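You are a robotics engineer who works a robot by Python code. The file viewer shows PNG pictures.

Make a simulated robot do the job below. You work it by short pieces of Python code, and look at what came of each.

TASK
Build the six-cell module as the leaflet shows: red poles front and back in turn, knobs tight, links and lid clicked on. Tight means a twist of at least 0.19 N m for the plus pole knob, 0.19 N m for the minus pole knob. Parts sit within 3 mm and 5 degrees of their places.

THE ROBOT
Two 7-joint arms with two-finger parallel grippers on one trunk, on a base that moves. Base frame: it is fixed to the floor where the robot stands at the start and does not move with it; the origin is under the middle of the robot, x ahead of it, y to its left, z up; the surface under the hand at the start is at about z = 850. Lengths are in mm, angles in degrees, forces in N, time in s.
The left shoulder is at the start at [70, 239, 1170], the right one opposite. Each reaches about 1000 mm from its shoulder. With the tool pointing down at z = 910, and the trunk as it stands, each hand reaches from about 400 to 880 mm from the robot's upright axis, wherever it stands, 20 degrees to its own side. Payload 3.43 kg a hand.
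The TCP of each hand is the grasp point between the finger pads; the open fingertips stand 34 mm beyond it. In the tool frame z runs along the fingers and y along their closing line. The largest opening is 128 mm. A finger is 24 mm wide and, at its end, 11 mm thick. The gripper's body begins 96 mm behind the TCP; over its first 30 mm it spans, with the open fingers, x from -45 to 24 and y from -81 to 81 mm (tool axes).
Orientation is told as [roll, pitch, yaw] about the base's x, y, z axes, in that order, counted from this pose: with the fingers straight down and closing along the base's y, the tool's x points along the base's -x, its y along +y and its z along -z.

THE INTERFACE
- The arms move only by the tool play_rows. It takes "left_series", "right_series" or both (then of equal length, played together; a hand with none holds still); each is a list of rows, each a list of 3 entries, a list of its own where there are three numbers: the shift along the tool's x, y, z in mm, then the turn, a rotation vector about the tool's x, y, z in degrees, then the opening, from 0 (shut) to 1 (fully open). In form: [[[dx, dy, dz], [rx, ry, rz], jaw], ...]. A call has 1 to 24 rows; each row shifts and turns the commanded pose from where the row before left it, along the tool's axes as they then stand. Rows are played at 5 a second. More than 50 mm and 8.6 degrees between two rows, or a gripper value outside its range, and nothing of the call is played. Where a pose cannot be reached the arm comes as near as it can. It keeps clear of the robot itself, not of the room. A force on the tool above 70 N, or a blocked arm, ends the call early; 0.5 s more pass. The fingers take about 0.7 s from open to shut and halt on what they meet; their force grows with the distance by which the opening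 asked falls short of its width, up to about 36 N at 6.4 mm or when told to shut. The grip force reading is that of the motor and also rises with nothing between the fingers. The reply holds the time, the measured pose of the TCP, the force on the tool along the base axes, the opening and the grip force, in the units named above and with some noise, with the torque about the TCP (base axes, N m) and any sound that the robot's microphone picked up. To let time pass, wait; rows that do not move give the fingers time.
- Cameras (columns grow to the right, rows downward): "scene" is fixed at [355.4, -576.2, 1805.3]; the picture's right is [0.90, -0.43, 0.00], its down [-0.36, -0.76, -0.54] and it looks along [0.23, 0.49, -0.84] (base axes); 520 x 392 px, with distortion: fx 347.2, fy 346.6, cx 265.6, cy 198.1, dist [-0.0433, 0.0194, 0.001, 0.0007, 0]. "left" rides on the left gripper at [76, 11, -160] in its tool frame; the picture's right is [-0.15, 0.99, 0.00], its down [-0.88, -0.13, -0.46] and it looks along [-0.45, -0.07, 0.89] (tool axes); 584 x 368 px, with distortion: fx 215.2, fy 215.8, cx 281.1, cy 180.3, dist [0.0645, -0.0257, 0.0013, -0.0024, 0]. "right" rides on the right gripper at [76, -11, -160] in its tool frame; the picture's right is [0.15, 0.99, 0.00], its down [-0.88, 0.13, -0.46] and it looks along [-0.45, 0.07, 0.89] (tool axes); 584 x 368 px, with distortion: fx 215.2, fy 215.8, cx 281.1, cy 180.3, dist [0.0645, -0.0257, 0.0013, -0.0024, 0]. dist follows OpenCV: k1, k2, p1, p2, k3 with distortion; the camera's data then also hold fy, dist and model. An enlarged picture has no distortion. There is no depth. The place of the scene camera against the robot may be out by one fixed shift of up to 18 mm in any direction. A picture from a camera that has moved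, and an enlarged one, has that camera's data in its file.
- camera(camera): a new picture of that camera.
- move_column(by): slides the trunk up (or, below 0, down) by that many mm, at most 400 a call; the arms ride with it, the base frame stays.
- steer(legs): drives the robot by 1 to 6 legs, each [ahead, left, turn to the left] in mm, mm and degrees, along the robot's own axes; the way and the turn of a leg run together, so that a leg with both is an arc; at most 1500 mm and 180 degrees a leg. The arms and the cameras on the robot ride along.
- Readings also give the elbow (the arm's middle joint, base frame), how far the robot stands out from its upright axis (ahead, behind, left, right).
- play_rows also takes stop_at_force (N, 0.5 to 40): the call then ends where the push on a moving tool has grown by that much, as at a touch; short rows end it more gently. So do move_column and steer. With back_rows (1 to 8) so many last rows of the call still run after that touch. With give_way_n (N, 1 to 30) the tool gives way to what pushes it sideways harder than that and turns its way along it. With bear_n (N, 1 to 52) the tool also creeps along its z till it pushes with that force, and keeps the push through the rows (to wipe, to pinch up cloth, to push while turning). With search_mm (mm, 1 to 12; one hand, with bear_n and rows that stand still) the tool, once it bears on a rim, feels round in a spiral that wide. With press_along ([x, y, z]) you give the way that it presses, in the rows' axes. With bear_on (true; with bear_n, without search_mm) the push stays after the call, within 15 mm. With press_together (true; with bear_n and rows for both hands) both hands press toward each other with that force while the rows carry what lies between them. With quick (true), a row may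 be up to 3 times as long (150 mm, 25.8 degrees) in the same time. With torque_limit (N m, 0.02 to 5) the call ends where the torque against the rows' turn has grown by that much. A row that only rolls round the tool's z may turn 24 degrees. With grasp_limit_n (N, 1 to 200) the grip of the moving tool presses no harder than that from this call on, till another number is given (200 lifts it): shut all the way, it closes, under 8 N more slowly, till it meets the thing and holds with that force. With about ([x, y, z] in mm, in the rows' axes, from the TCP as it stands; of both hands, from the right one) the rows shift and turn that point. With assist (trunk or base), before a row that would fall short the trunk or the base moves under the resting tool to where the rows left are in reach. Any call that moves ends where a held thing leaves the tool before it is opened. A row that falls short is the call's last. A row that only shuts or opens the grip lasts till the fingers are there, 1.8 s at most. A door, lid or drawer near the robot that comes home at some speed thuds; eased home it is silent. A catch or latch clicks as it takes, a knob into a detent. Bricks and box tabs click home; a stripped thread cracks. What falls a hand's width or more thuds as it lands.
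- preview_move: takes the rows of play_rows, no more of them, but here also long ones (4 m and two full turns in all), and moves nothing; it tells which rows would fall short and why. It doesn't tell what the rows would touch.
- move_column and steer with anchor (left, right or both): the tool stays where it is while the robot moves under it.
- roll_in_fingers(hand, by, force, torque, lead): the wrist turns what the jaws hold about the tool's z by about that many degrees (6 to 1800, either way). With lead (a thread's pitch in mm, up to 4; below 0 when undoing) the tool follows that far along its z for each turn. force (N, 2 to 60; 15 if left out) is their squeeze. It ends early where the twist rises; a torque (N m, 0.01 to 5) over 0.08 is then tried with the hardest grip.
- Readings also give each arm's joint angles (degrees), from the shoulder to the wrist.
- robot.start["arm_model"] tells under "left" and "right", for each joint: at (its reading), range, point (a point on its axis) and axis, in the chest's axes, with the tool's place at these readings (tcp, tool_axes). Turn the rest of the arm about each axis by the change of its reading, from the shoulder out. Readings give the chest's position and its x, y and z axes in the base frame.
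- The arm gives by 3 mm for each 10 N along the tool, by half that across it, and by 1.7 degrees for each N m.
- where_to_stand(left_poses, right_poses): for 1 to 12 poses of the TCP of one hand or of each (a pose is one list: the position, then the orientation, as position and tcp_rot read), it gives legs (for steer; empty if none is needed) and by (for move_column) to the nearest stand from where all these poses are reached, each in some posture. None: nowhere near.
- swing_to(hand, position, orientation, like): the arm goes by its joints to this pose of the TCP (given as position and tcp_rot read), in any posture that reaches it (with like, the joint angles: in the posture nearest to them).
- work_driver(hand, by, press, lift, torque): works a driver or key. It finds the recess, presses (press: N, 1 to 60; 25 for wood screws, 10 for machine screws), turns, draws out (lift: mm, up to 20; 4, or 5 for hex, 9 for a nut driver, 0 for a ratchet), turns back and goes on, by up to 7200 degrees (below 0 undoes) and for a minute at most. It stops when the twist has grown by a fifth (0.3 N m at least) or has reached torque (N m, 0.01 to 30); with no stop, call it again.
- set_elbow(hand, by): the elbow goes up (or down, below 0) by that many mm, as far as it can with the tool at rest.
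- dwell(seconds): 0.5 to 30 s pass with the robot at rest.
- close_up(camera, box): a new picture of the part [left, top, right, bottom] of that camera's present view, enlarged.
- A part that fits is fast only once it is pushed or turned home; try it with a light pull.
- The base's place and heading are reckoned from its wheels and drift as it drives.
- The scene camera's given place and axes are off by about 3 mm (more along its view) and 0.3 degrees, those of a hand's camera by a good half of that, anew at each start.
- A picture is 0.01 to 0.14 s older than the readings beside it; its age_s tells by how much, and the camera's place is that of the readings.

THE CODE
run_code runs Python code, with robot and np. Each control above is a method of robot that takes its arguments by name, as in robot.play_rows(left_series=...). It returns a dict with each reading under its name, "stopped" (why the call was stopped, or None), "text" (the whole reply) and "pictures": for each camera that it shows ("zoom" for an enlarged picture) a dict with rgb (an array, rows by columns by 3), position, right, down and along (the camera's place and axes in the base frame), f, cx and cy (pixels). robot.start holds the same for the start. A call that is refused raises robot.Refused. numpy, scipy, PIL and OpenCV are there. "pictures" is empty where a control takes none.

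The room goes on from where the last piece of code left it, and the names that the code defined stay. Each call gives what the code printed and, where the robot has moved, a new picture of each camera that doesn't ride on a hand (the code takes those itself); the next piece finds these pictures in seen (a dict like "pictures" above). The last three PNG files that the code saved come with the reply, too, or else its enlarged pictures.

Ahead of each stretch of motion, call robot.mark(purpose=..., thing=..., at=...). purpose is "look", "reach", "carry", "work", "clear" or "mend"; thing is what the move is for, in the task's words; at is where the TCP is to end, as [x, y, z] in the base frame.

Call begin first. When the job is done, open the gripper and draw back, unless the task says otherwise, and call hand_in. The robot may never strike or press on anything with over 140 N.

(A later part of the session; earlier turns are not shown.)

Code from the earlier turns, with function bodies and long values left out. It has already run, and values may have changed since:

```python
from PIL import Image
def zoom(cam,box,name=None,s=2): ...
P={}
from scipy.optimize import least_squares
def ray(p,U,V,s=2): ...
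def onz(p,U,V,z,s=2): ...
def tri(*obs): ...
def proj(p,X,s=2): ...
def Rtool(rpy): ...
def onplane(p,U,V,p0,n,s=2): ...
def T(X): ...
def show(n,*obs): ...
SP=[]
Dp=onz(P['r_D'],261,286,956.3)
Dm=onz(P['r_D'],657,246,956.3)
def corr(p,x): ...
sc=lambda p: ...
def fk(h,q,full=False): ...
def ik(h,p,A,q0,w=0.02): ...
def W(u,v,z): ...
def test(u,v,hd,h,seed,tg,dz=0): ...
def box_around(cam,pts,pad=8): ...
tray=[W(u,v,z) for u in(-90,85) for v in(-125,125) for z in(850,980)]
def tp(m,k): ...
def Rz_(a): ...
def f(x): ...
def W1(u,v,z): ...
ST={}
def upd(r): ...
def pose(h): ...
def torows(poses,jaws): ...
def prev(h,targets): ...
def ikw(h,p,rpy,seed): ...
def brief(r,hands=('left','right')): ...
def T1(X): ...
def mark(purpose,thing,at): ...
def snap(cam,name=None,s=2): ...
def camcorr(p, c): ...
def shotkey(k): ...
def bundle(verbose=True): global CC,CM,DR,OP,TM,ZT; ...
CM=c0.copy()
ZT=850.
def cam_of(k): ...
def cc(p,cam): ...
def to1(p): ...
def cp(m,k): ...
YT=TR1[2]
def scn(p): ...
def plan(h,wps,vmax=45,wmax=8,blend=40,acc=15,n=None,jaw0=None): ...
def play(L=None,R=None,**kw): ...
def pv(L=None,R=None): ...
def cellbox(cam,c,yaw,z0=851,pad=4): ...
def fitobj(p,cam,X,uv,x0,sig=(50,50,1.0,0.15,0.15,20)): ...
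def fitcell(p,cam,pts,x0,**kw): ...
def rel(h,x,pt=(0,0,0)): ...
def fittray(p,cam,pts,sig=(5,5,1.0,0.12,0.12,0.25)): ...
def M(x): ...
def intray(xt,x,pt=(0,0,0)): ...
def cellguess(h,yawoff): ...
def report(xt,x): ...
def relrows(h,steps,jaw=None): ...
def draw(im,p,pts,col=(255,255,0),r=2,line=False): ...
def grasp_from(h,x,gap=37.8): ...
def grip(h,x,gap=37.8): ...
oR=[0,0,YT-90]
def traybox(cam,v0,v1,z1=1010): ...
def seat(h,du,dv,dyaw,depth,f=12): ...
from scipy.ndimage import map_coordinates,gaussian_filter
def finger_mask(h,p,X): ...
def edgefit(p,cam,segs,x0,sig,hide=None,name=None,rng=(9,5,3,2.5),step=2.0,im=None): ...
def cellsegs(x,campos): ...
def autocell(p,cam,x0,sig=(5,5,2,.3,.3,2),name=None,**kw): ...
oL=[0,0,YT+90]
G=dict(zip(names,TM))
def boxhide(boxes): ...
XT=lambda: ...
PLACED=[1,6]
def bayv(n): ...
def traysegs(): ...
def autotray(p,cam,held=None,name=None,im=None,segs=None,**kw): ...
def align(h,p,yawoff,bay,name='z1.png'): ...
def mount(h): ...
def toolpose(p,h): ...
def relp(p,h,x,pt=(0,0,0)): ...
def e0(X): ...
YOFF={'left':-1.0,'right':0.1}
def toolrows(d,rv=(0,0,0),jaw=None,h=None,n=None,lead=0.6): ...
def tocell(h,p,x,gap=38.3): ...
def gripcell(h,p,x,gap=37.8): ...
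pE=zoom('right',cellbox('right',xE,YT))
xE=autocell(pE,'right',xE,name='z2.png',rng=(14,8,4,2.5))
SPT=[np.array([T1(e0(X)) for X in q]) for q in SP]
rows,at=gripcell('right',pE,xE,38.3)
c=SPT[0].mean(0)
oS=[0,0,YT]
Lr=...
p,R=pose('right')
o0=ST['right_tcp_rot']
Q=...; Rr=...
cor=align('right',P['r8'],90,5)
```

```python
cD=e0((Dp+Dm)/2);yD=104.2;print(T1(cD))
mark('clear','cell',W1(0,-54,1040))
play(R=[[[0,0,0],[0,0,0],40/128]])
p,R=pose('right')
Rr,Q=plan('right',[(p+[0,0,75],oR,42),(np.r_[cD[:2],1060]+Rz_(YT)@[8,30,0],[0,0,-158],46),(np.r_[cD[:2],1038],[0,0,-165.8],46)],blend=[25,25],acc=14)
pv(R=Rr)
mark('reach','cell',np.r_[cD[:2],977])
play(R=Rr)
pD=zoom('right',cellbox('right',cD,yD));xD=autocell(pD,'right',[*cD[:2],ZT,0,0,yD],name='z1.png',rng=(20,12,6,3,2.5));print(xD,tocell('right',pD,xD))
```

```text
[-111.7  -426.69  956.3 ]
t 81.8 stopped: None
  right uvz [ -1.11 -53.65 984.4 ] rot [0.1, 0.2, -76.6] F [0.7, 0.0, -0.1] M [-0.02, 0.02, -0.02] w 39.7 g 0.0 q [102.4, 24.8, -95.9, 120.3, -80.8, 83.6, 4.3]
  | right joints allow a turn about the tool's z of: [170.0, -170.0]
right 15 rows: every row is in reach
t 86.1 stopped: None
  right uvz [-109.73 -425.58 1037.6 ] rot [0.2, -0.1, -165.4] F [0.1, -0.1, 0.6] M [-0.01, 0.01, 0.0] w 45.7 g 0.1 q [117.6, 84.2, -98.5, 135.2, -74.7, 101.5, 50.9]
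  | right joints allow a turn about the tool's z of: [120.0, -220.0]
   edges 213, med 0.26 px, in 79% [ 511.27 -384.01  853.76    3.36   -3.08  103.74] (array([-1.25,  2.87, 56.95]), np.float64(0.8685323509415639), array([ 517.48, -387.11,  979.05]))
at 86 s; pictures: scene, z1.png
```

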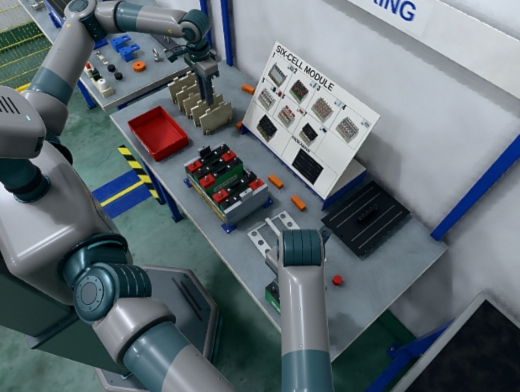

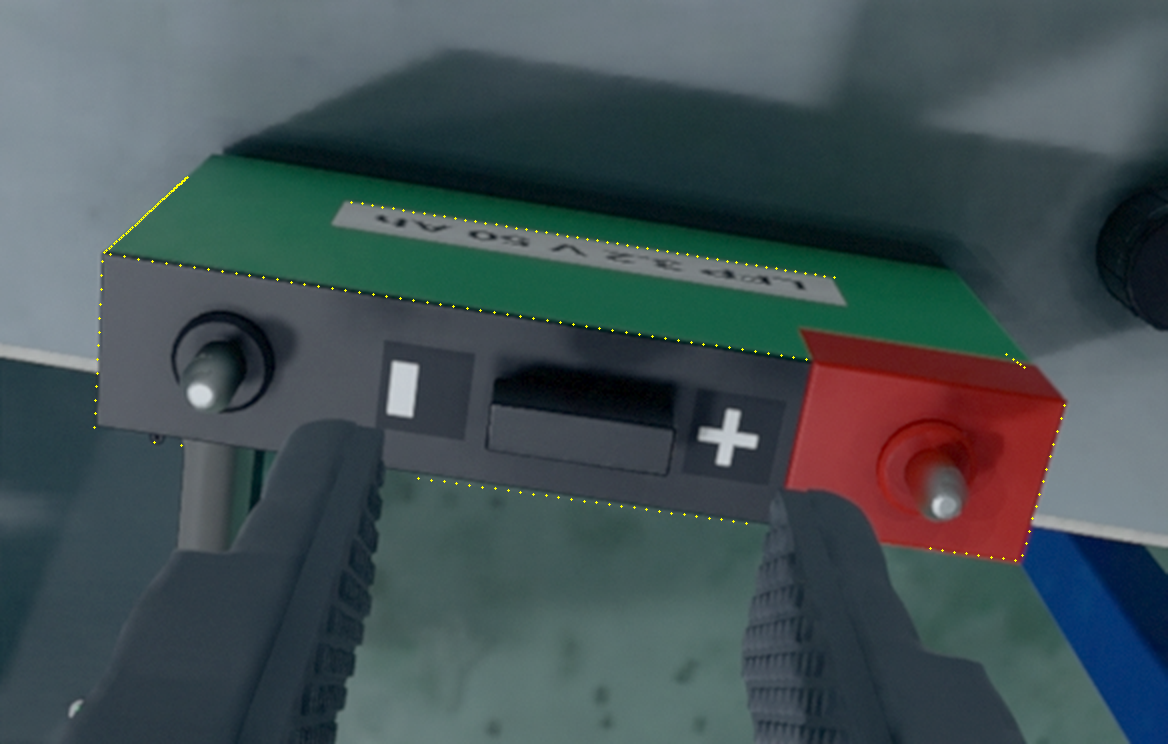

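```python
import inspect
def edgefit(p,cam,segs,x0,sig,hide=None,name=None,rng=(9,5,3,2.5),step=2.0,im=None,xs=None):
    q=cc(p,cam) if cam!='scene' else scn(p)
    I=gaussian_filter((p['rgb']/255.)**0.6,(0.7,0.7,0));H,Wd=I.shape[:2]
    A=[];Dn=[]
    for a,b in segs:
        a,b=np.array(a,float),np.array(b,float);n=max(1,int(np.linalg.norm(b-a)/step))
        for t in (np.arange(n)+.5)/n:A.append(a+(b-a)*t);Dn.append((b-a)/np.linalg.norm(b-a))
    A=np.array(A);Dn=np.array(Dn);x0=np.array(x0,float);x=x0.copy() if xs is None else np.array(xs,float)
    for rg in rng:
        X=A@M(x).T+x[:3];uv=proj(q,X,1);tn=proj(q,X+Dn@M(x).T*.5,1)-uv;tn/=np.linalg.norm(tn,axis=1)[:,None];nr=np.c_[-tn[:,1],tn[:,0]]
        ok=(uv[:,0]>4)&(uv[:,0]<Wd-5)&(uv[:,1]>4)&(uv[:,1]<H-5)
        if cam!='scene':ok&=~finger_mask(cam,q,X)
        if hide is not None:ok&=~hide(q,X)
        o=np.arange(-rg,rg+.01,.25);G_=0
        for dt in(-1,0,1):
            S_=uv[:,None,:]+nr[:,None,:]*o[None,:,None]+tn[:,None,:]*dt
            G_=G_+np.stack([map_coordinates(I[...,c],[S_[...,1],S_[...,0]],order=1,mode='nearest') for c in range(3)],-1)/3
        g=np.linalg.norm(np.gradient(G_,axis=1),axis=2)*4;k=(np.minimum(g,0.12)*np.exp(-(o/rg)**2*.7)+g*.1).argmax(1)
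        for _ in range(8):
            kk=np.clip(k[:,None]+[-1,0,1],0,len(o)-1);k=kk[np.arange(len(k)),np.take_along_axis(g,kk,1).argmax(1)]
        gm=g[np.arange(len(k)),k];ok&=(gm>0.025)&(k>0)&(k<len(o)-1);tg=uv+nr*o[k][:,None]
        er=lambda y:((proj(q,A[ok]@M(y).T+y[:3],1)-tg[ok])*nr[ok]).sum(1)
        for c in(rg,rg/2,rg/4):
            w=1/np.sqrt(1+(er(x)/max(c,.7))**2)
            x=least_squares(lambda y:np.r_[er(y)*w/1.5,(y-x0)/np.array(sig)],x).x
    e=er(x);print('   edges %d, med %.2f px, in %.0f%%'%(ok.sum(),np.median(np.abs(e)),100*(np.abs(e)<1).mean()),end=' ')
    if name:
        if im is None: im=np.array(Image.fromarray(np.clip((p['rgb']/255.)**0.7*255,0,255).astype('uint8')).resize((Wd*2,H*2),Image.LANCZOS))
        draw(im,q,A[ok]@M(x).T+x[:3],r=1);Image.fromarray(im).save(name);edgefit.im=im
    return x
x=fitcell(pD,'right',{'s +':(942,505),'s -':(201,396),'t + R':(1066,402),'t + L':(1023,563),'t - R':(104,253),'t - L':(97,425),'g +':(728,437),'g -':(403,389),'b + R':(953,270),'b - R':(214,155)},[*cD[:2],ZT,0,0,yD],sig=(9,9,2,.15,.15,3));print(x)
xD=autocell(pD,'right',x,name='z1.png',rng=(4,2.5));d,a,at=tocell('right',pD,xD,39);print(xD,d,a)
mark('reach','cell',at)
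play(R=toolrows(d,(0,0,a),44))
pD=zoom('right',cellbox('right',xD,yD));xD=autocell(pD,'right',xD,name='z2.png',rng=(10,6,4,2.5));print(xD,tocell('right',pD,xD,38.3))
```

```text
fit rms 1.8 max 5.3 [ 516.7  -386.67  851.8    -0.01    0.05  104.34]
   edges 276, med 0.26 px, in 89% [ 516.92 -386.53  851.71   -0.24    0.11  104.32] [-1.81  1.82 58.02] 0.30111165821256236
t 87.9 stopped: None
  right uvz [-110.88 -426.95  979.  ] rot [0.3, -0.3, -165.7] F [-0.3, 0.2, 0.6] M [0.02, 0.0, 0.02] w 44.2 g 0.2 q [110.5, 86.2, -101.9, 137.3, -82.9, 95.0, 50.2]
  | right joints allow a turn about the tool's z of: [120.0, -220.0]
   edges 248, med 0.24 px, in 92% [ 516.24 -386.69  851.72   -0.28    0.09  104.25] (array([-0.48,  0.29,  1.4 ]), np.float64(-0.07591679278095853), array([ 515.96, -386.49,  977.29]))
at 88 s; pictures: scene, z1.png, z2.png
```

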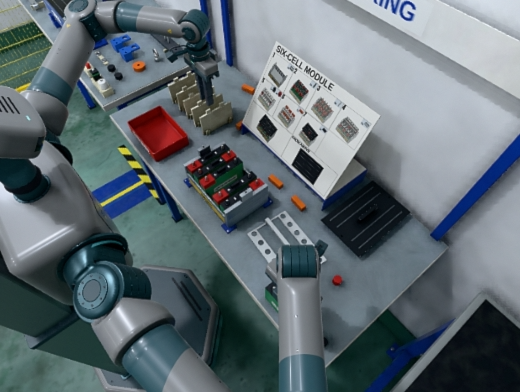

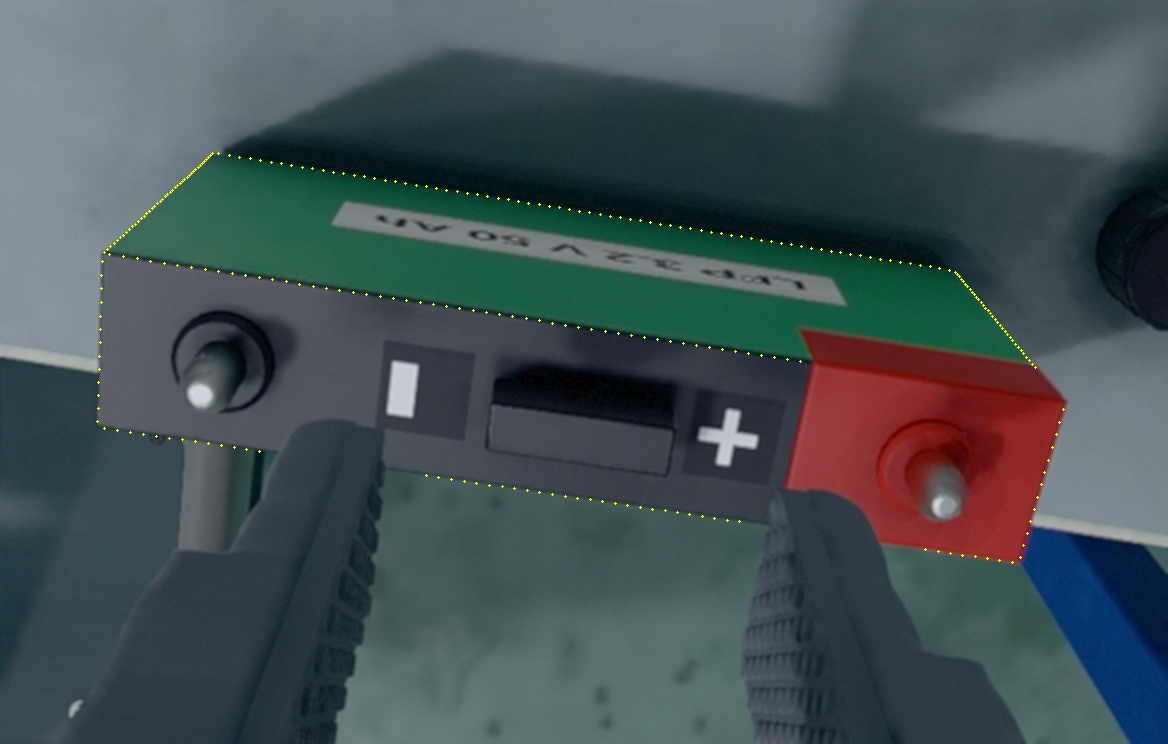

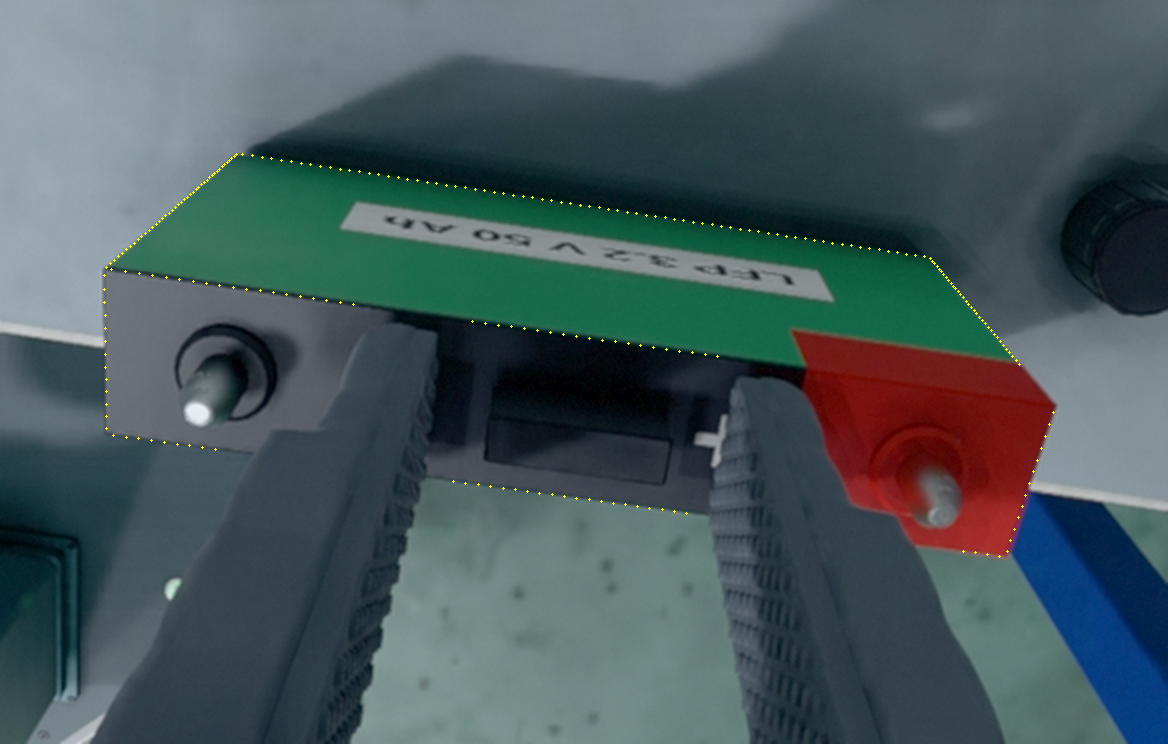

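```python
rows,at=gripcell('right',pD,xD,38.3);mark('reach','cell',at);play(R=rows)
p,R=pose('right');o0=ST['right_tcp_rot']
Rr,Q=plan('right',[(p+[0,0,135],o0,0),(W1(-10,-55,1126),oR,0),(W1(0,-18,1126),oR,0),(W1(0,-18,1062),oR,0)],vmax=38,acc=9,blend=[70,15,17])
print(np.array([np.r_[T1(q[:3]),q[5]] for q in Q[-10:]]));pv(R=Rr)
mark('carry','cell',W1(0,-18,984))
play(R=Rr)
P['r10']=zoom('right',traybox('right',-60,120),'z1.png')
```

```text
t 88.5 stopped: None
  right uvz [-110.95 -426.83  979.  ] rot [0.3, -0.3, -165.7] F [1.0, 2.2, 2.8] M [0.02, -0.05, 0.04] w 27.6 g 36.0 q [110.4, 86.4, -101.9, 137.3, -83.0, 95.0, 50.0]
  | right joints allow a turn about the tool's z of: [120.0, -220.0]
[[ -52.87 -212.88 1120.9  -114.38]
 [ -43.99 -180.19 1121.96 -106.54]
 [ -35.11 -147.5  1123.01  -98.7 ]
 [ -26.24 -114.81 1124.07  -90.86]
 [ -17.36  -82.11 1125.12  -83.02]
 [  -7.99  -47.56 1125.97  -76.72]
 [  -0.16  -18.6  1114.88  -76.52]
 [   0.    -18.   1088.46  -76.52]
 [   0.    -18.   1070.82  -76.52]
 [   0.    -18.   1062.    -76.52]]
right 20 rows: every row is in reach
t 93.7 stopped: None
  right uvz [  -0.85  -18.65 1062.3 ] rot [0.0, -0.1, -76.7] F [0.2, 0.9, -8.5] M [0.01, -0.02, -0.02] w 27.6 g 36.0 q [107.9, 20.0, -90.0, 114.4, -72.4, 88.8, 4.1]
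  | right joints allow a turn about the tool's z of: [210.0, -180.0]
at 94 s; pictures: scene, z1.png
```

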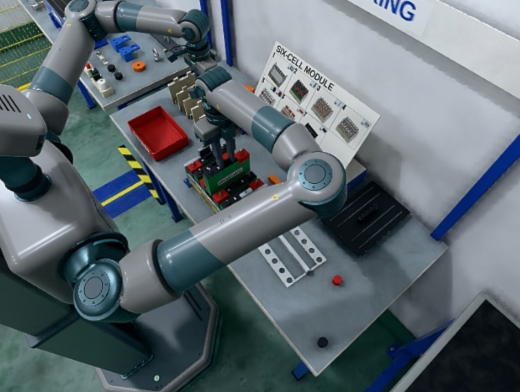

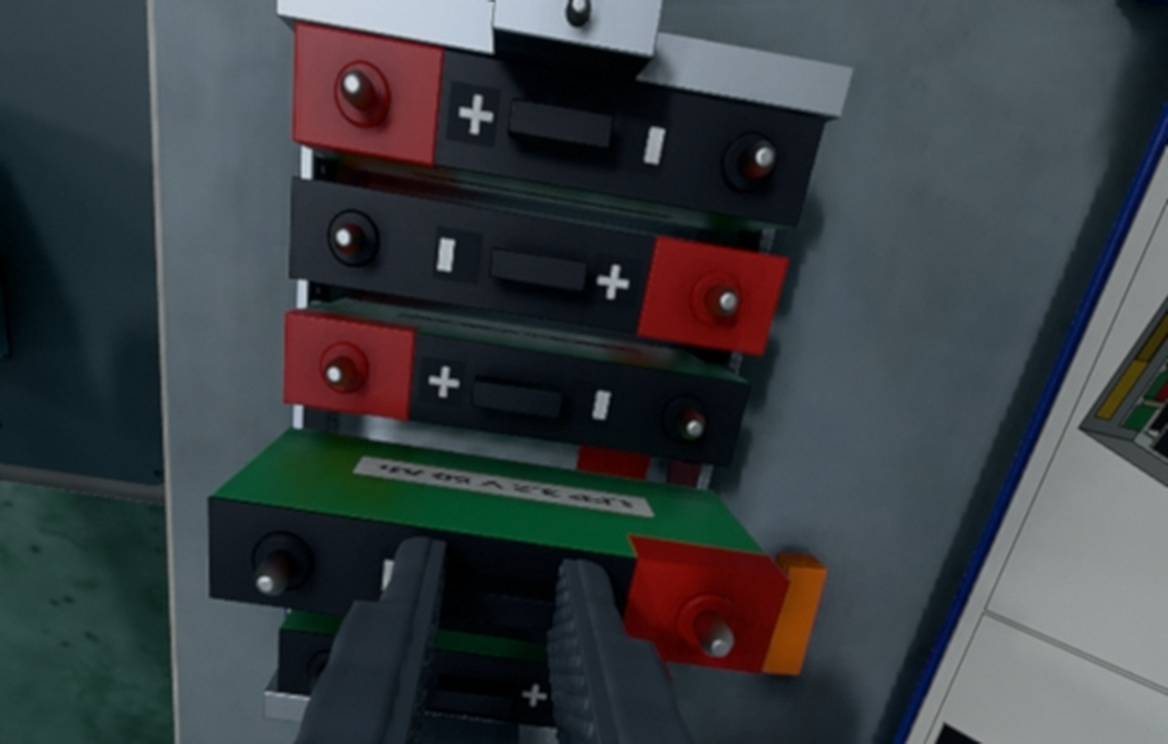

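```python
p=P['r10']
xc=autocell(p,'right',cellguess('right',270)+np.array([0,0,-2,0,0,0]),sig=(3,3,2,.7,.7,1),name='z1.png',rng=(10,6,4,2.5))
xt=fittray(p,'right',{'w L f i':(277,14),'w L b i':(840,118),'w L b o':(852,68),'p L':(578,3),'b L f i':(495,31),'b L b i':(653,57),'m 4 L i':(578,450),'w R f o':(265,713),'w R f i':(264,691)})
report(xt,xc)
q=cc(p,'right')
for n,uv in [('1f',(352,84)),('1b',(764,156)),('2f',(344,237)),('2b',(728,301)),('3f',(334,374)),('3b',(694,427))]:
    print(n,M(xt).T@(onz(q,*uv,xt[2]+5.5+CM[2]+CM[4])-xt[:3]))
```

```text
edges 249, med 0.22 px, in 96%    fit rms 4.5 max 17.6 
 tray seen at [  0.36  -0.27 850.94] [ 0.02 -0.   13.29]
 bottom [  0.01 -19.4   82.98] top [  0.18 -19.47 170.25] rpy [ -0.04  -0.12 179.93]
1f [-54.47  89.74 110.32]
1b [ 55.52  90.18 110.31]
2f [-54.38  54.34 110.33]
2b [ 55.58  54.39 110.33]
3f [-55.12  17.72 110.34]
3b [ 54.81  18.63 110.34]
at 94 s; pictures: z1.png
```

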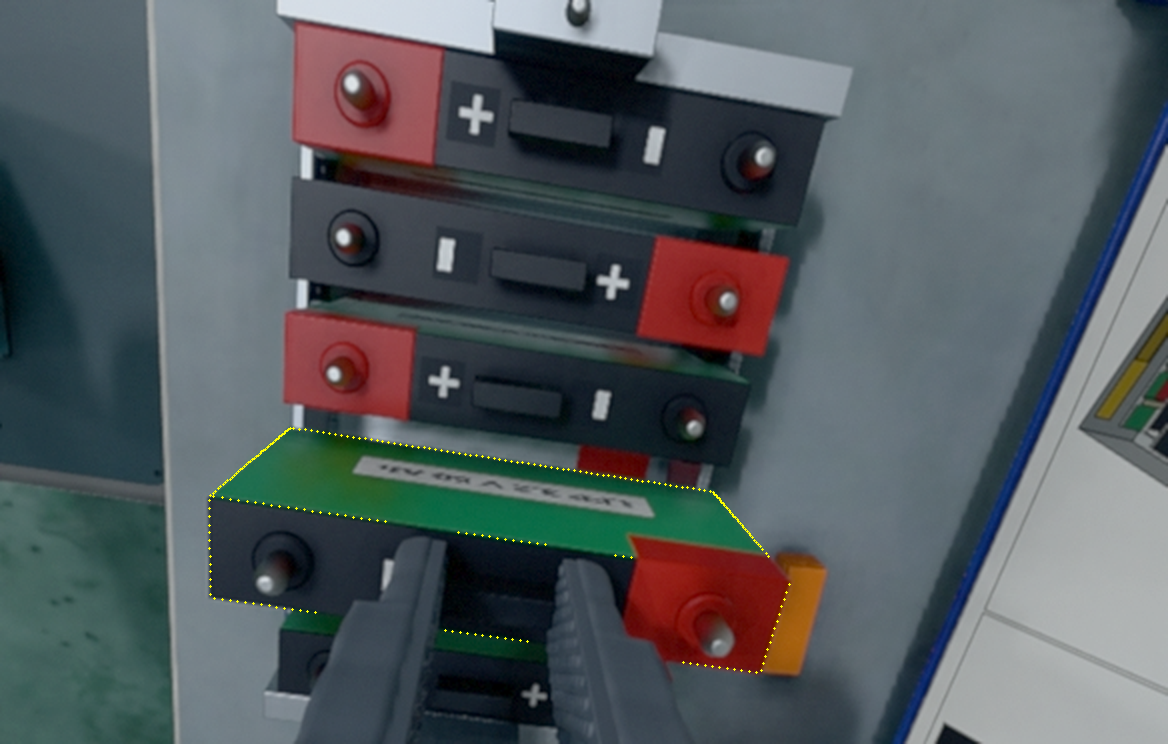

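```python
mark('carry','cell',W1(0,-18,984))
seat('right',0.2,1.5,0.15,77.5);PLACED.append(4)
P['r11']=zoom('right',traybox('right',-120,120,960),'z1.png')
```

```text
t 98.5 stopped: None
  right uvz [ -1.58 -17.86 984.1 ] rot [0.1, -0.1, -76.7] F [-0.6, 1.4, 2.9] M [-0.07, -0.04, 0.02] w 27.6 g 36.6 q [101.4, 19.7, -95.0, 117.1, -81.3, 84.3, 6.5]
  | right joints allow a turn about the tool's z of: [170.0, -180.0]
sank 78.19999999999993 of 77.5
at 99 s; pictures: scene, z1.png
```

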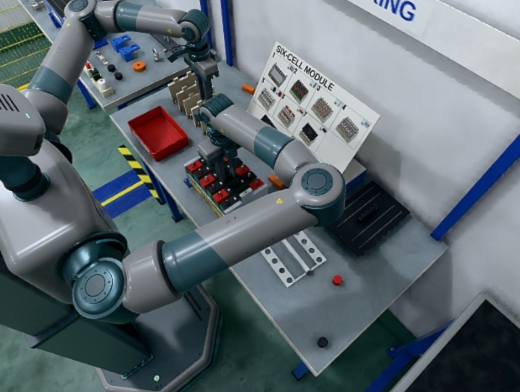

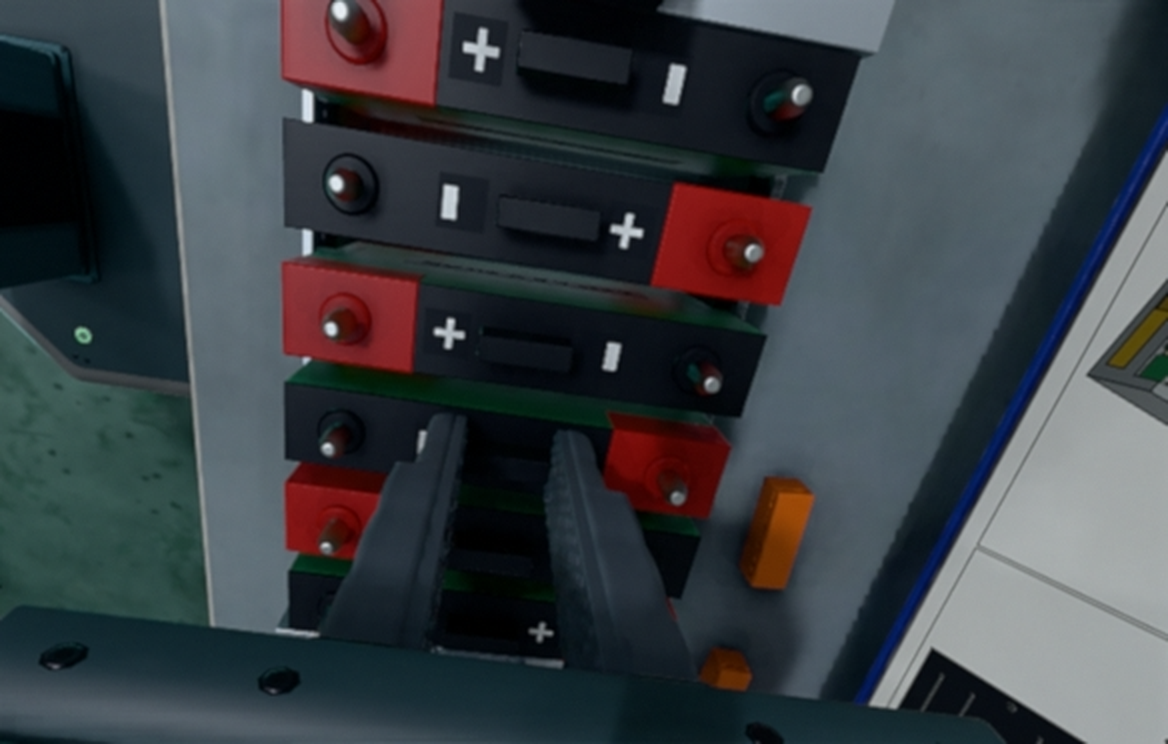

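```python
a=to1(cc(P['r_fr'],'right'));s=scn(P['s_fr']);e=cc(P['r_E'],'right')
def sh(n,*obs):
    X,er=tri(*obs);print(n,T1(X),er);return T1(X)
sh('strip f L',(a,655,72),(s,176,239));sh('strip b L',(a,672,483),(s,420,87));sh('strip b R',(a,66,491),(s,692,409),(e,950,134))
sh('handle L f',(a,657,306),(s,292,143));sh('handle L b',(a,660,338),(s,312,132))
sh('handle R f',(s,561,485),(e,683,48));sh('handle R b',(s,583,470),(e,724,56))
sh('hole f1',(a,615,129),(s,222,239));sh('hole b1',(a,631,438),(s,408,123));sh('hole b6',(a,95,445),(s,644,407),(e,904,66))
sh('red knob top',(s,766,534),(e,839,355))
sh('black knob top',(scn(sc(P['s_DE'])),428,642),(e,375,574))
# spacer model
def spsegs(x,campos):
    hl,hw,H=SM[:3];s=np.sign((M(x).T@(np.array(campos)-x[:3]))[1]);S_=[]
    for y in(-hw,hw):
        S_+=[((-hl,y,H),(-41,y,H)),((-hl,y,0),(-hl,y,H)),((-17,y,H),(17,y,H)),((48,y,H),(hl,y,H))]
    S_+=[((-hl,-hw,0),(-hl,hw,0)),((-hl,-hw,H),(-hl,hw,H)),((hl,-hw,H),(hl,hw,H))]
    return S_
SM=[67.1,3.0,85.4]
q=cc(P['l_sp2'],'left');b=to1(cc(P['l_sp'],'left'));c=to1(cc(P['r_sp'],'right'))
for n,ob in [('s0 fR',[(q,536,143),(b,264,278),(c,385,214)]),('s0 fL',[(q,562,141),(b,278,272),(c,402,213)]),('s0 bR',[(q,613,653),(b,403,543),(c,280,504)]),('s0 bL',[(q,636,651),(b,416,539),(c,296,503)]),('s1 fR',[(q,790,106),(b,385,225),(c,547,204)]),('s1 fL',[(q,818,102),(b,399,220),(c,565,202)]),('s1 bot fR',[(q,726,69),(c,345,95)]),('s2 bot fR',[(q,921,37),(c,487,85)]),('s2 bR',[(q,1029,603),(c,570,486)]),('tab s0 fR',[(q,558,292),(c,393,309)]),('tab s0 fL',[(q,583,290),(c,410,307)]),('tab s0 bR',[(q,570,368),(c,379,350)]),('tab s0 bL',[(q,595,366),(c,395,348)])]: sh(n,*ob)
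```

```text
strip f L [ -45.13 -166.28  850.43] [0.08 0.08]
strip b L [  98.81 -176.58  852.78] [0.2 0.2]
strip b R [  85.1  -382.13  851.  ] [0.34 0.83 0.75]
handle L f [  20.86 -171.75  876.24] [0.4 0.4]
handle L b [  32.79 -172.25  874.35] [0.32 0.32]
handle R f [   6.47 -376.03  871.98] [0.74 0.74]
handle R b [  18.01 -376.9   873.62] [0.25 0.25]
hole f1 [ -28.47 -180.39  851.41] [0.06 0.06]
hole b1 [  80.73 -188.29  852.22] [0.18 0.18]
hole b6 [  68.34 -367.71  850.94] [0.32 0.41 0.46]
red knob top [  61.98 -446.59  867.2 ] [0.23 0.23]
black knob top [ -86.66 -539.6   865.78] [0.43 0.43]
s0 fR [ 77.92 260.09 936.18] [0.71 0.29 0.75]
s0 fL [ 78.2  266.11 935.77] [0.98 0.27 0.72]
s0 bR [211.16 259.26 937.06] [1.03 0.46 0.83]
s0 bL [211.62 265.65 936.7 ] [1.01 0.33 0.89]
s1 fR [ 78.28 315.07 936.05] [0.87 0.61 0.27]
s1 fL [ 78.4  321.13 935.83] [0.86 0.37 0.54]
s1 bot fR [ 80.08 312.34 847.16] [0.26 0.26]
s2 bot fR [ 79.65 366.93 848.56] [0.3 0.3]
s2 bR [212.93 370.65 935.48] [0.65 0.65]
tab s0 fR [107.53 260.77 950.66] [0.42 0.42]
tab s0 fL [107.56 266.36 950.64] [0.77 0.77]
tab s0 bR [124.95 260.83 951.1 ] [0.43 0.43]
tab s0 bL [125.16 266.53 950.75] [0.7 0.7]
at 99 s; pictures: none, as the robot has not moved
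```

```python
SM=[66.9,3.0,88.0];ZB=848.3
def spsegs():
    hl,hw,H=SM;S_=[]
    for y in(-hw,hw):
        S_+=[((-hl,y,H),(-44,y,H)),((-hl,y,0),(-hl,y,H-25)),((-10,y,H),(20,y,H)),((58,y,H),(hl,y,H)),((-37.5,y*.93,H+14.6),(-20,y*.93,H+14.6)),((20,y*.93,H+14.6),(37.5,y*.93,H+14.6))]
    for k in range(3):S_+=[((-hl,-hw+.6,0),(-hl,hw-.6,0)),((-hl,-hw+.6,H),(-hl,hw-.6,H)),((hl,-hw+.6,H),(hl,hw-.6,H)),((-37.6,-hw+.6,H+14.6),(-37.6,hw-.6,H+14.6))]
    return S_
def spbox(x,pad=6): return box_around('left',[x[:3]+M(x)@np.array([a,b,z]) for a in(-70,70) for b in(-25,25) for z in(0,105)],pad)
def autosp(p,x0,sig=(3,3,1.5,2,.3,1),**kw): return edgefit(p,'left',spsegs(),x0,sig,step=1.5,**kw)
def sp0(i):
    c=SPT[i].mean(0);d=SPT[i][2:].mean(0)-SPT[i][:2].mean(0);return np.r_[W1(c[0],c[1]+(2.5 if i else 0)*-1,ZB),-1.6 if i else 0,0,YT+np.degrees(np.arctan2(d[1],d[0]))]
def tosp(p,x,gap=26.8):
    d=relp(p,'left',x,(-28.8,0,SM[2]+14.6))-[0,YOFF['left'],gap];t,R=toolpose(p,'left');ax=R.T@M(x)[:,0]
    a=(np.degrees(np.arctan2(ax[1],ax[0]))+90)%180-90
    return d,a,t+R@d
xS=sp0(0);pS=zoom('left',spbox(xS));xS=autosp(pS,xS,name='z1.png',rng=(8,5,3,2));d,a,at=tosp(pS,xS);print(xS,T1(xS[:3]),d,a)
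```

```text
edges 225, med 0.25 px, in 100% [608.05 340.97 847.8   -2.04  -0.47  13.57] [146.8  259.36 847.8 ] [ 0.07  3.51 51.85] -0.1713338605145509
at 99 s; pictures: z1.png
```

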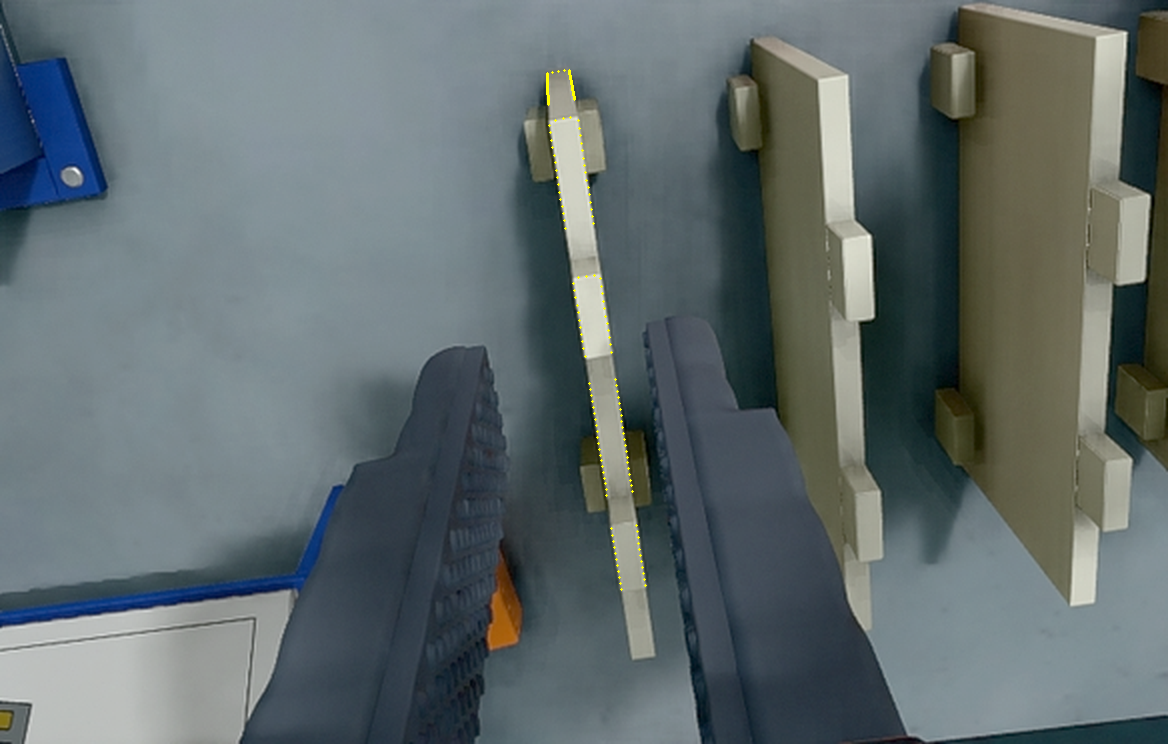

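```python
def tosp(p,x,gap=26.8):
    y=x.copy();y[3:5]=0
    top=x[:3]+M(x)@[-28.8,0,SM[2]+14.6];up=y[:3]+M(y)@[-28.8,0.3*-np.sign(x[3]),SM[2]+14.6];ev_=M(y)[:,1]
    X=top+ev_*((up-top)@ev_);t,R=toolpose(p,'left');d=R.T@(X-t)-[0,YOFF['left'],gap];ax=R.T@M(x)[:,0]
    a=(np.degrees(np.arctan2(ax[1],ax[0]))+90)%180-90
    return d,a,t+R@d
d,a,at=tosp(pS,xS);print(d,a)
mark('clear','cell',W1(0,-18,1040))
play(R=[[[0,0,-0.5],[0,0,0],0],[[0,0,0],[0,0,0],40/128]])
p,R=pose('right');oF=[0,0,YT-90-4.08]
Rr,Q=plan('right',[(p+[0,0,80],oR,40),(W1(16,-325,1050),oF,34)],blend=[28],acc=14)
Lr=toolrows(d,(0,0,a),22,n=7)
mark('reach','spacer',at)
play(Lr,Rr)
pS=zoom('left',spbox(xS));xS=autosp(pS,xS,name='z1.png',rng=(10,6,3,2));d,a,at=tosp(pS,xS);print(xS,d,a)
P['s_cells']=sc(zoom('scene',box_around('scene',tray,2),'z2.png'))
```

```text
[ 0.06  0.15 51.87] -0.1713338605145509
t 99.2 stopped: None
  right uvz [  0.67 -17.89 979.1 ] rot [0.0, -0.2, -76.7] F [0.0, -0.4, 0.5] M [0.02, -0.01, 0.04] w 39.7 g 0.0 q [101.1, 19.6, -95.2, 117.1, -81.6, 84.2, 6.5]
  | right joints allow a turn about the tool's z of: [170.0, -180.0]
t 102.8 stopped: None
  left uvz [114.62 261.75 978.2 ] rot [0.1, -0.1, 13.3] F [-0.1, 0.0, 0.0] M [-0.01, 0.0, -0.03] w 22.5 g 0.1 q [99.8, 47.3, -96.8, 106.0, -83.8, 88.5, -121.7]
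  right uvz [  14.79 -324.01 1050.4 ] rot [0.0, -0.1, -80.2] F [-0.4, 0.7, -0.3] M [0.0, 0.01, -0.01] w 34.5 g 0.0 q [106.9, 60.8, -91.7, 120.7, -76.4, 96.9, -25.9]
  | left joints allow a turn about the tool's z of: [50.0, -290.0]
  | right joints allow a turn about the tool's z of: [200.0, -140.0]
   edges 198, med 0.24 px, in 97% [605.96 340.55 848.36  -2.12  -0.36  13.53] [-0.45  0.08  0.14] -0.1344151249428478
at 103 s; pictures: scene, z1.png, z2.png
```

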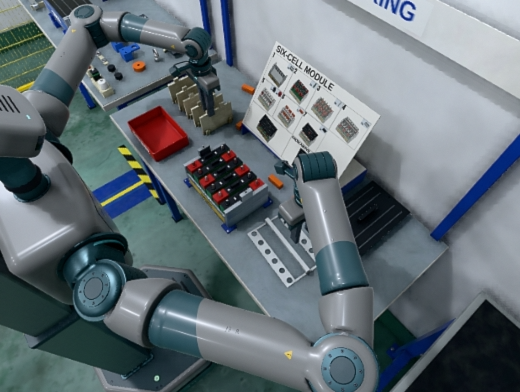

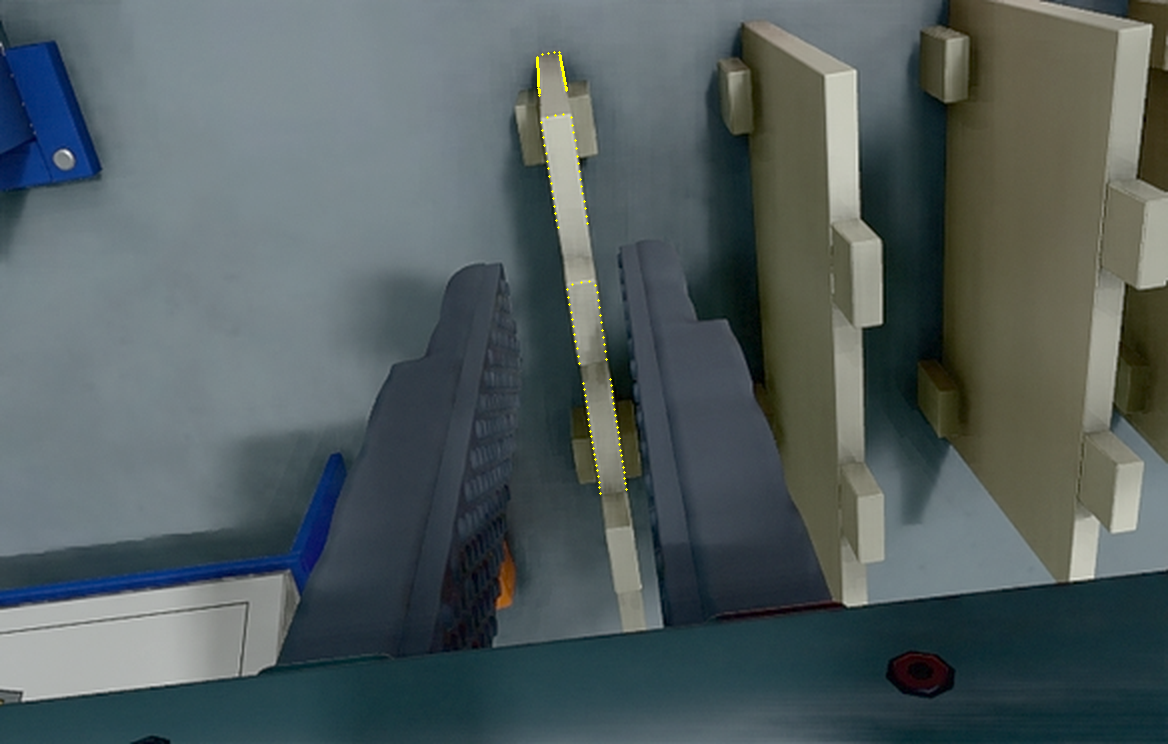

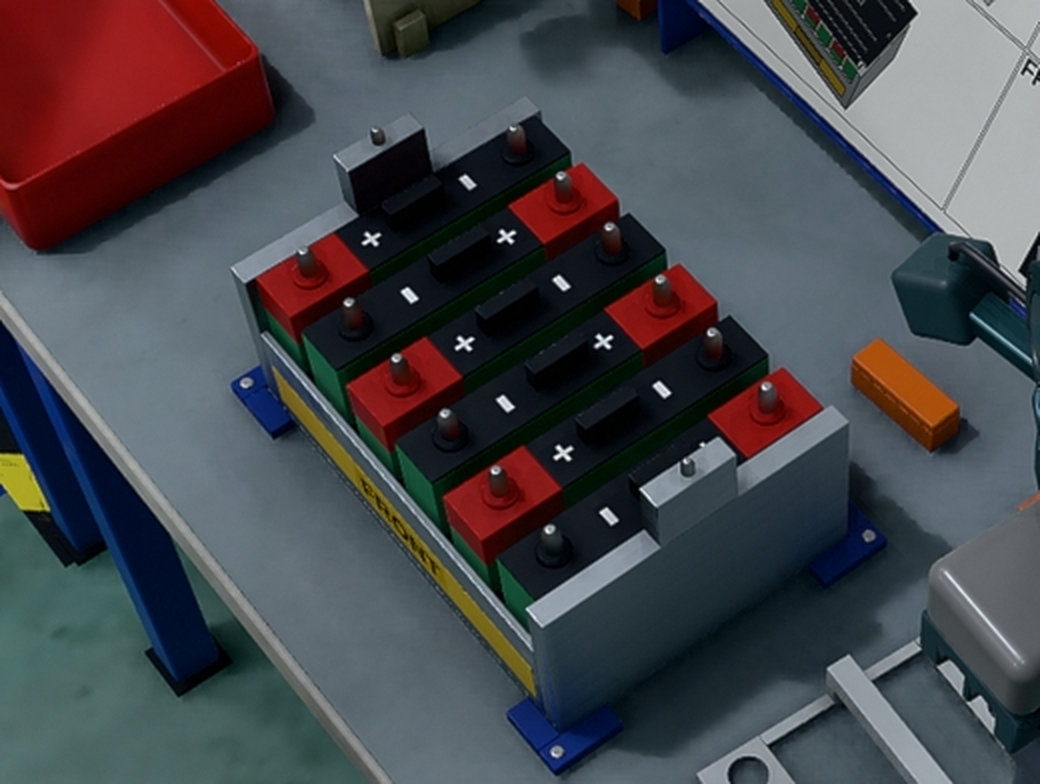

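```python
s=scn(P['s_cells'])
def brightspot(p,uv,r=7):
    I=p['rgb'].astype(float).min(2);u,v=(np.array(uv)+.5)/2-.5;y,x=np.mgrid[:I.shape[0],:I.shape[1]];m=((x-u)**2+(y-v)**2)<=(r/2)**2
    w=np.where(m,I,0);w=np.clip(w-0.8*w.max(),0,None);return (np.array([(w*x).sum(),(w*y).sum()])/w.sum()+.5)*2-.5
pinL=T1(onz(s,376,128,ZT+G['zp']));pinR=T1(onz(s,688,461,ZT+G['zp']));print(pinL,pinR)
for n,uv in [('1f',(304,250)),('2f',(349,301)),('3f',(397,356)),('4f',(447,412)),('5f',(498,469)),('6f',(551,529)),('1b',(515,127)),('2b',(562,174)),('3b',(611,225)),('4b',(661,276)),('5b',(714,331)),('6b',(768,385))]:
    b=brightspot(P['s_cells'],uv);print(n,b,T1(onz(s,*b,ZT+110.3)))
def gripsp(p,x):
    d,a,at=tosp(p,x);mark('reach','spacer',at);return play(L=[[[float(v) for v in d],[0,0,float(a)],14/128],[[0,0,0],[0,0,0],0]])
gripsp(pS,xS)
def carrysp(v):
    p,R=pose('left');o0=ST['left_tcp_rot']
    Lr,Q=plan('left',[(p+[0,0,150],o0,0),(W1(-28.8,v,1128),oS,0),(W1(-28.8,v,1090),oS,0)],vmax=42,acc=10,blend=[70,22])
    print(np.array([T1(q[:3]) for q in Q]).round().tolist());pv(Lr)
    mark('carry','spacer',W1(-28.8,v,983));return play(Lr)
```

```text
[  0.01 110.29 981.25] [  -0.42 -110.73  981.25]
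1f [301.27 252.5 ] [-55.92  88.43 961.28]
2f [347.34 304.24] [-55.91  52.99 961.28]
3f [394.41 359.67] [-56.63  16.66 961.28]
4f [442.61 414.5 ] [-56.81 -18.67 961.28]
5f [493.4  471.76] [-56.84 -54.64 961.28]
6f [546.5  530.24] [-56.5  -90.61 961.28]
1b [511.8 128.5] [ 53.85  89.12 961.28]
2b [559.2  176.55] [ 53.97  53.75 961.28]
3b [607.72 228.5 ] [ 53.2   17.26 961.28]
4b [657.51 280.06] [ 52.98 -18.38 961.28]
5b [709.5  333.64] [ 52.85 -54.46 961.28]
6b [763.57 387.57] [ 53.27 -90.22 961.28]
t 103.5 stopped: None
  left uvz [115.17 261.93 978.1 ] rot [0.1, 0.0, 13.9] F [0.4, -0.8, 1.3] M [-0.04, -0.01, 0.0] w 5.0 g 36.7 q [99.7, 47.3, -96.8, 105.8, -83.8, 88.5, -121.4]
  | left joints allow a turn about the tool's z of: [50.0, -290.0]
at 104 s; pictures: scene
```

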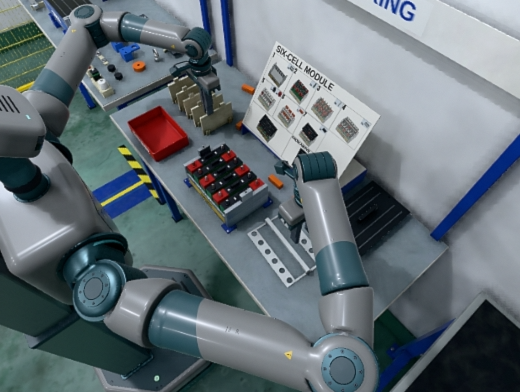

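```python
def carrysp(v):
    p,R=pose('left');o0=ST['left_tcp_rot']
    Lr,Q=plan('left',[(p+[0,0,150],o0,0),(W1(-28.8,v,1130),oS,0),(W1(-28.8,v,1086),oS,0)],vmax=42,acc=10,blend=[70,22])
    pv(Lr)
    mark('carry','spacer',W1(-28.8,v,983));return play(Lr)
carrysp(-72)
P['l12']=zoom('left',box_around('left',[W1(u,v,z) for u in(-80,80) for v in(-125,-20) for z in(940,1000)]+[W1(-67,-72,1050)],2),'z1.png')
P['s12']=sc(zoom('scene',box_around('scene',[W1(u,v,z) for u in(-80,80) for v in(-125,-20) for z in(900,1060)],2),'z2.png'))
P['r12']=zoom('right',box_around('right',[W1(u,v,z) for u in(-80,80) for v in(-125,-20) for z in(900,1060)],2),'z3.png')
```

```text
left 16 rows: every row is in reach
t 107.9 stopped: None
  left uvz [ -27.75  -70.82 1085.9 ] rot [-0.2, -0.1, 13.3] F [0.1, 0.4, -0.9] M [-0.01, 0.02, 0.02] w 5.0 g 35.7 q [113.0, 8.5, -90.5, 108.3, -67.8, 85.5, -81.0]
  | left joints allow a turn about the tool's z of: [90.0, -310.0]
at 108 s; pictures: scene, z1.png, z2.png, z3.png
```

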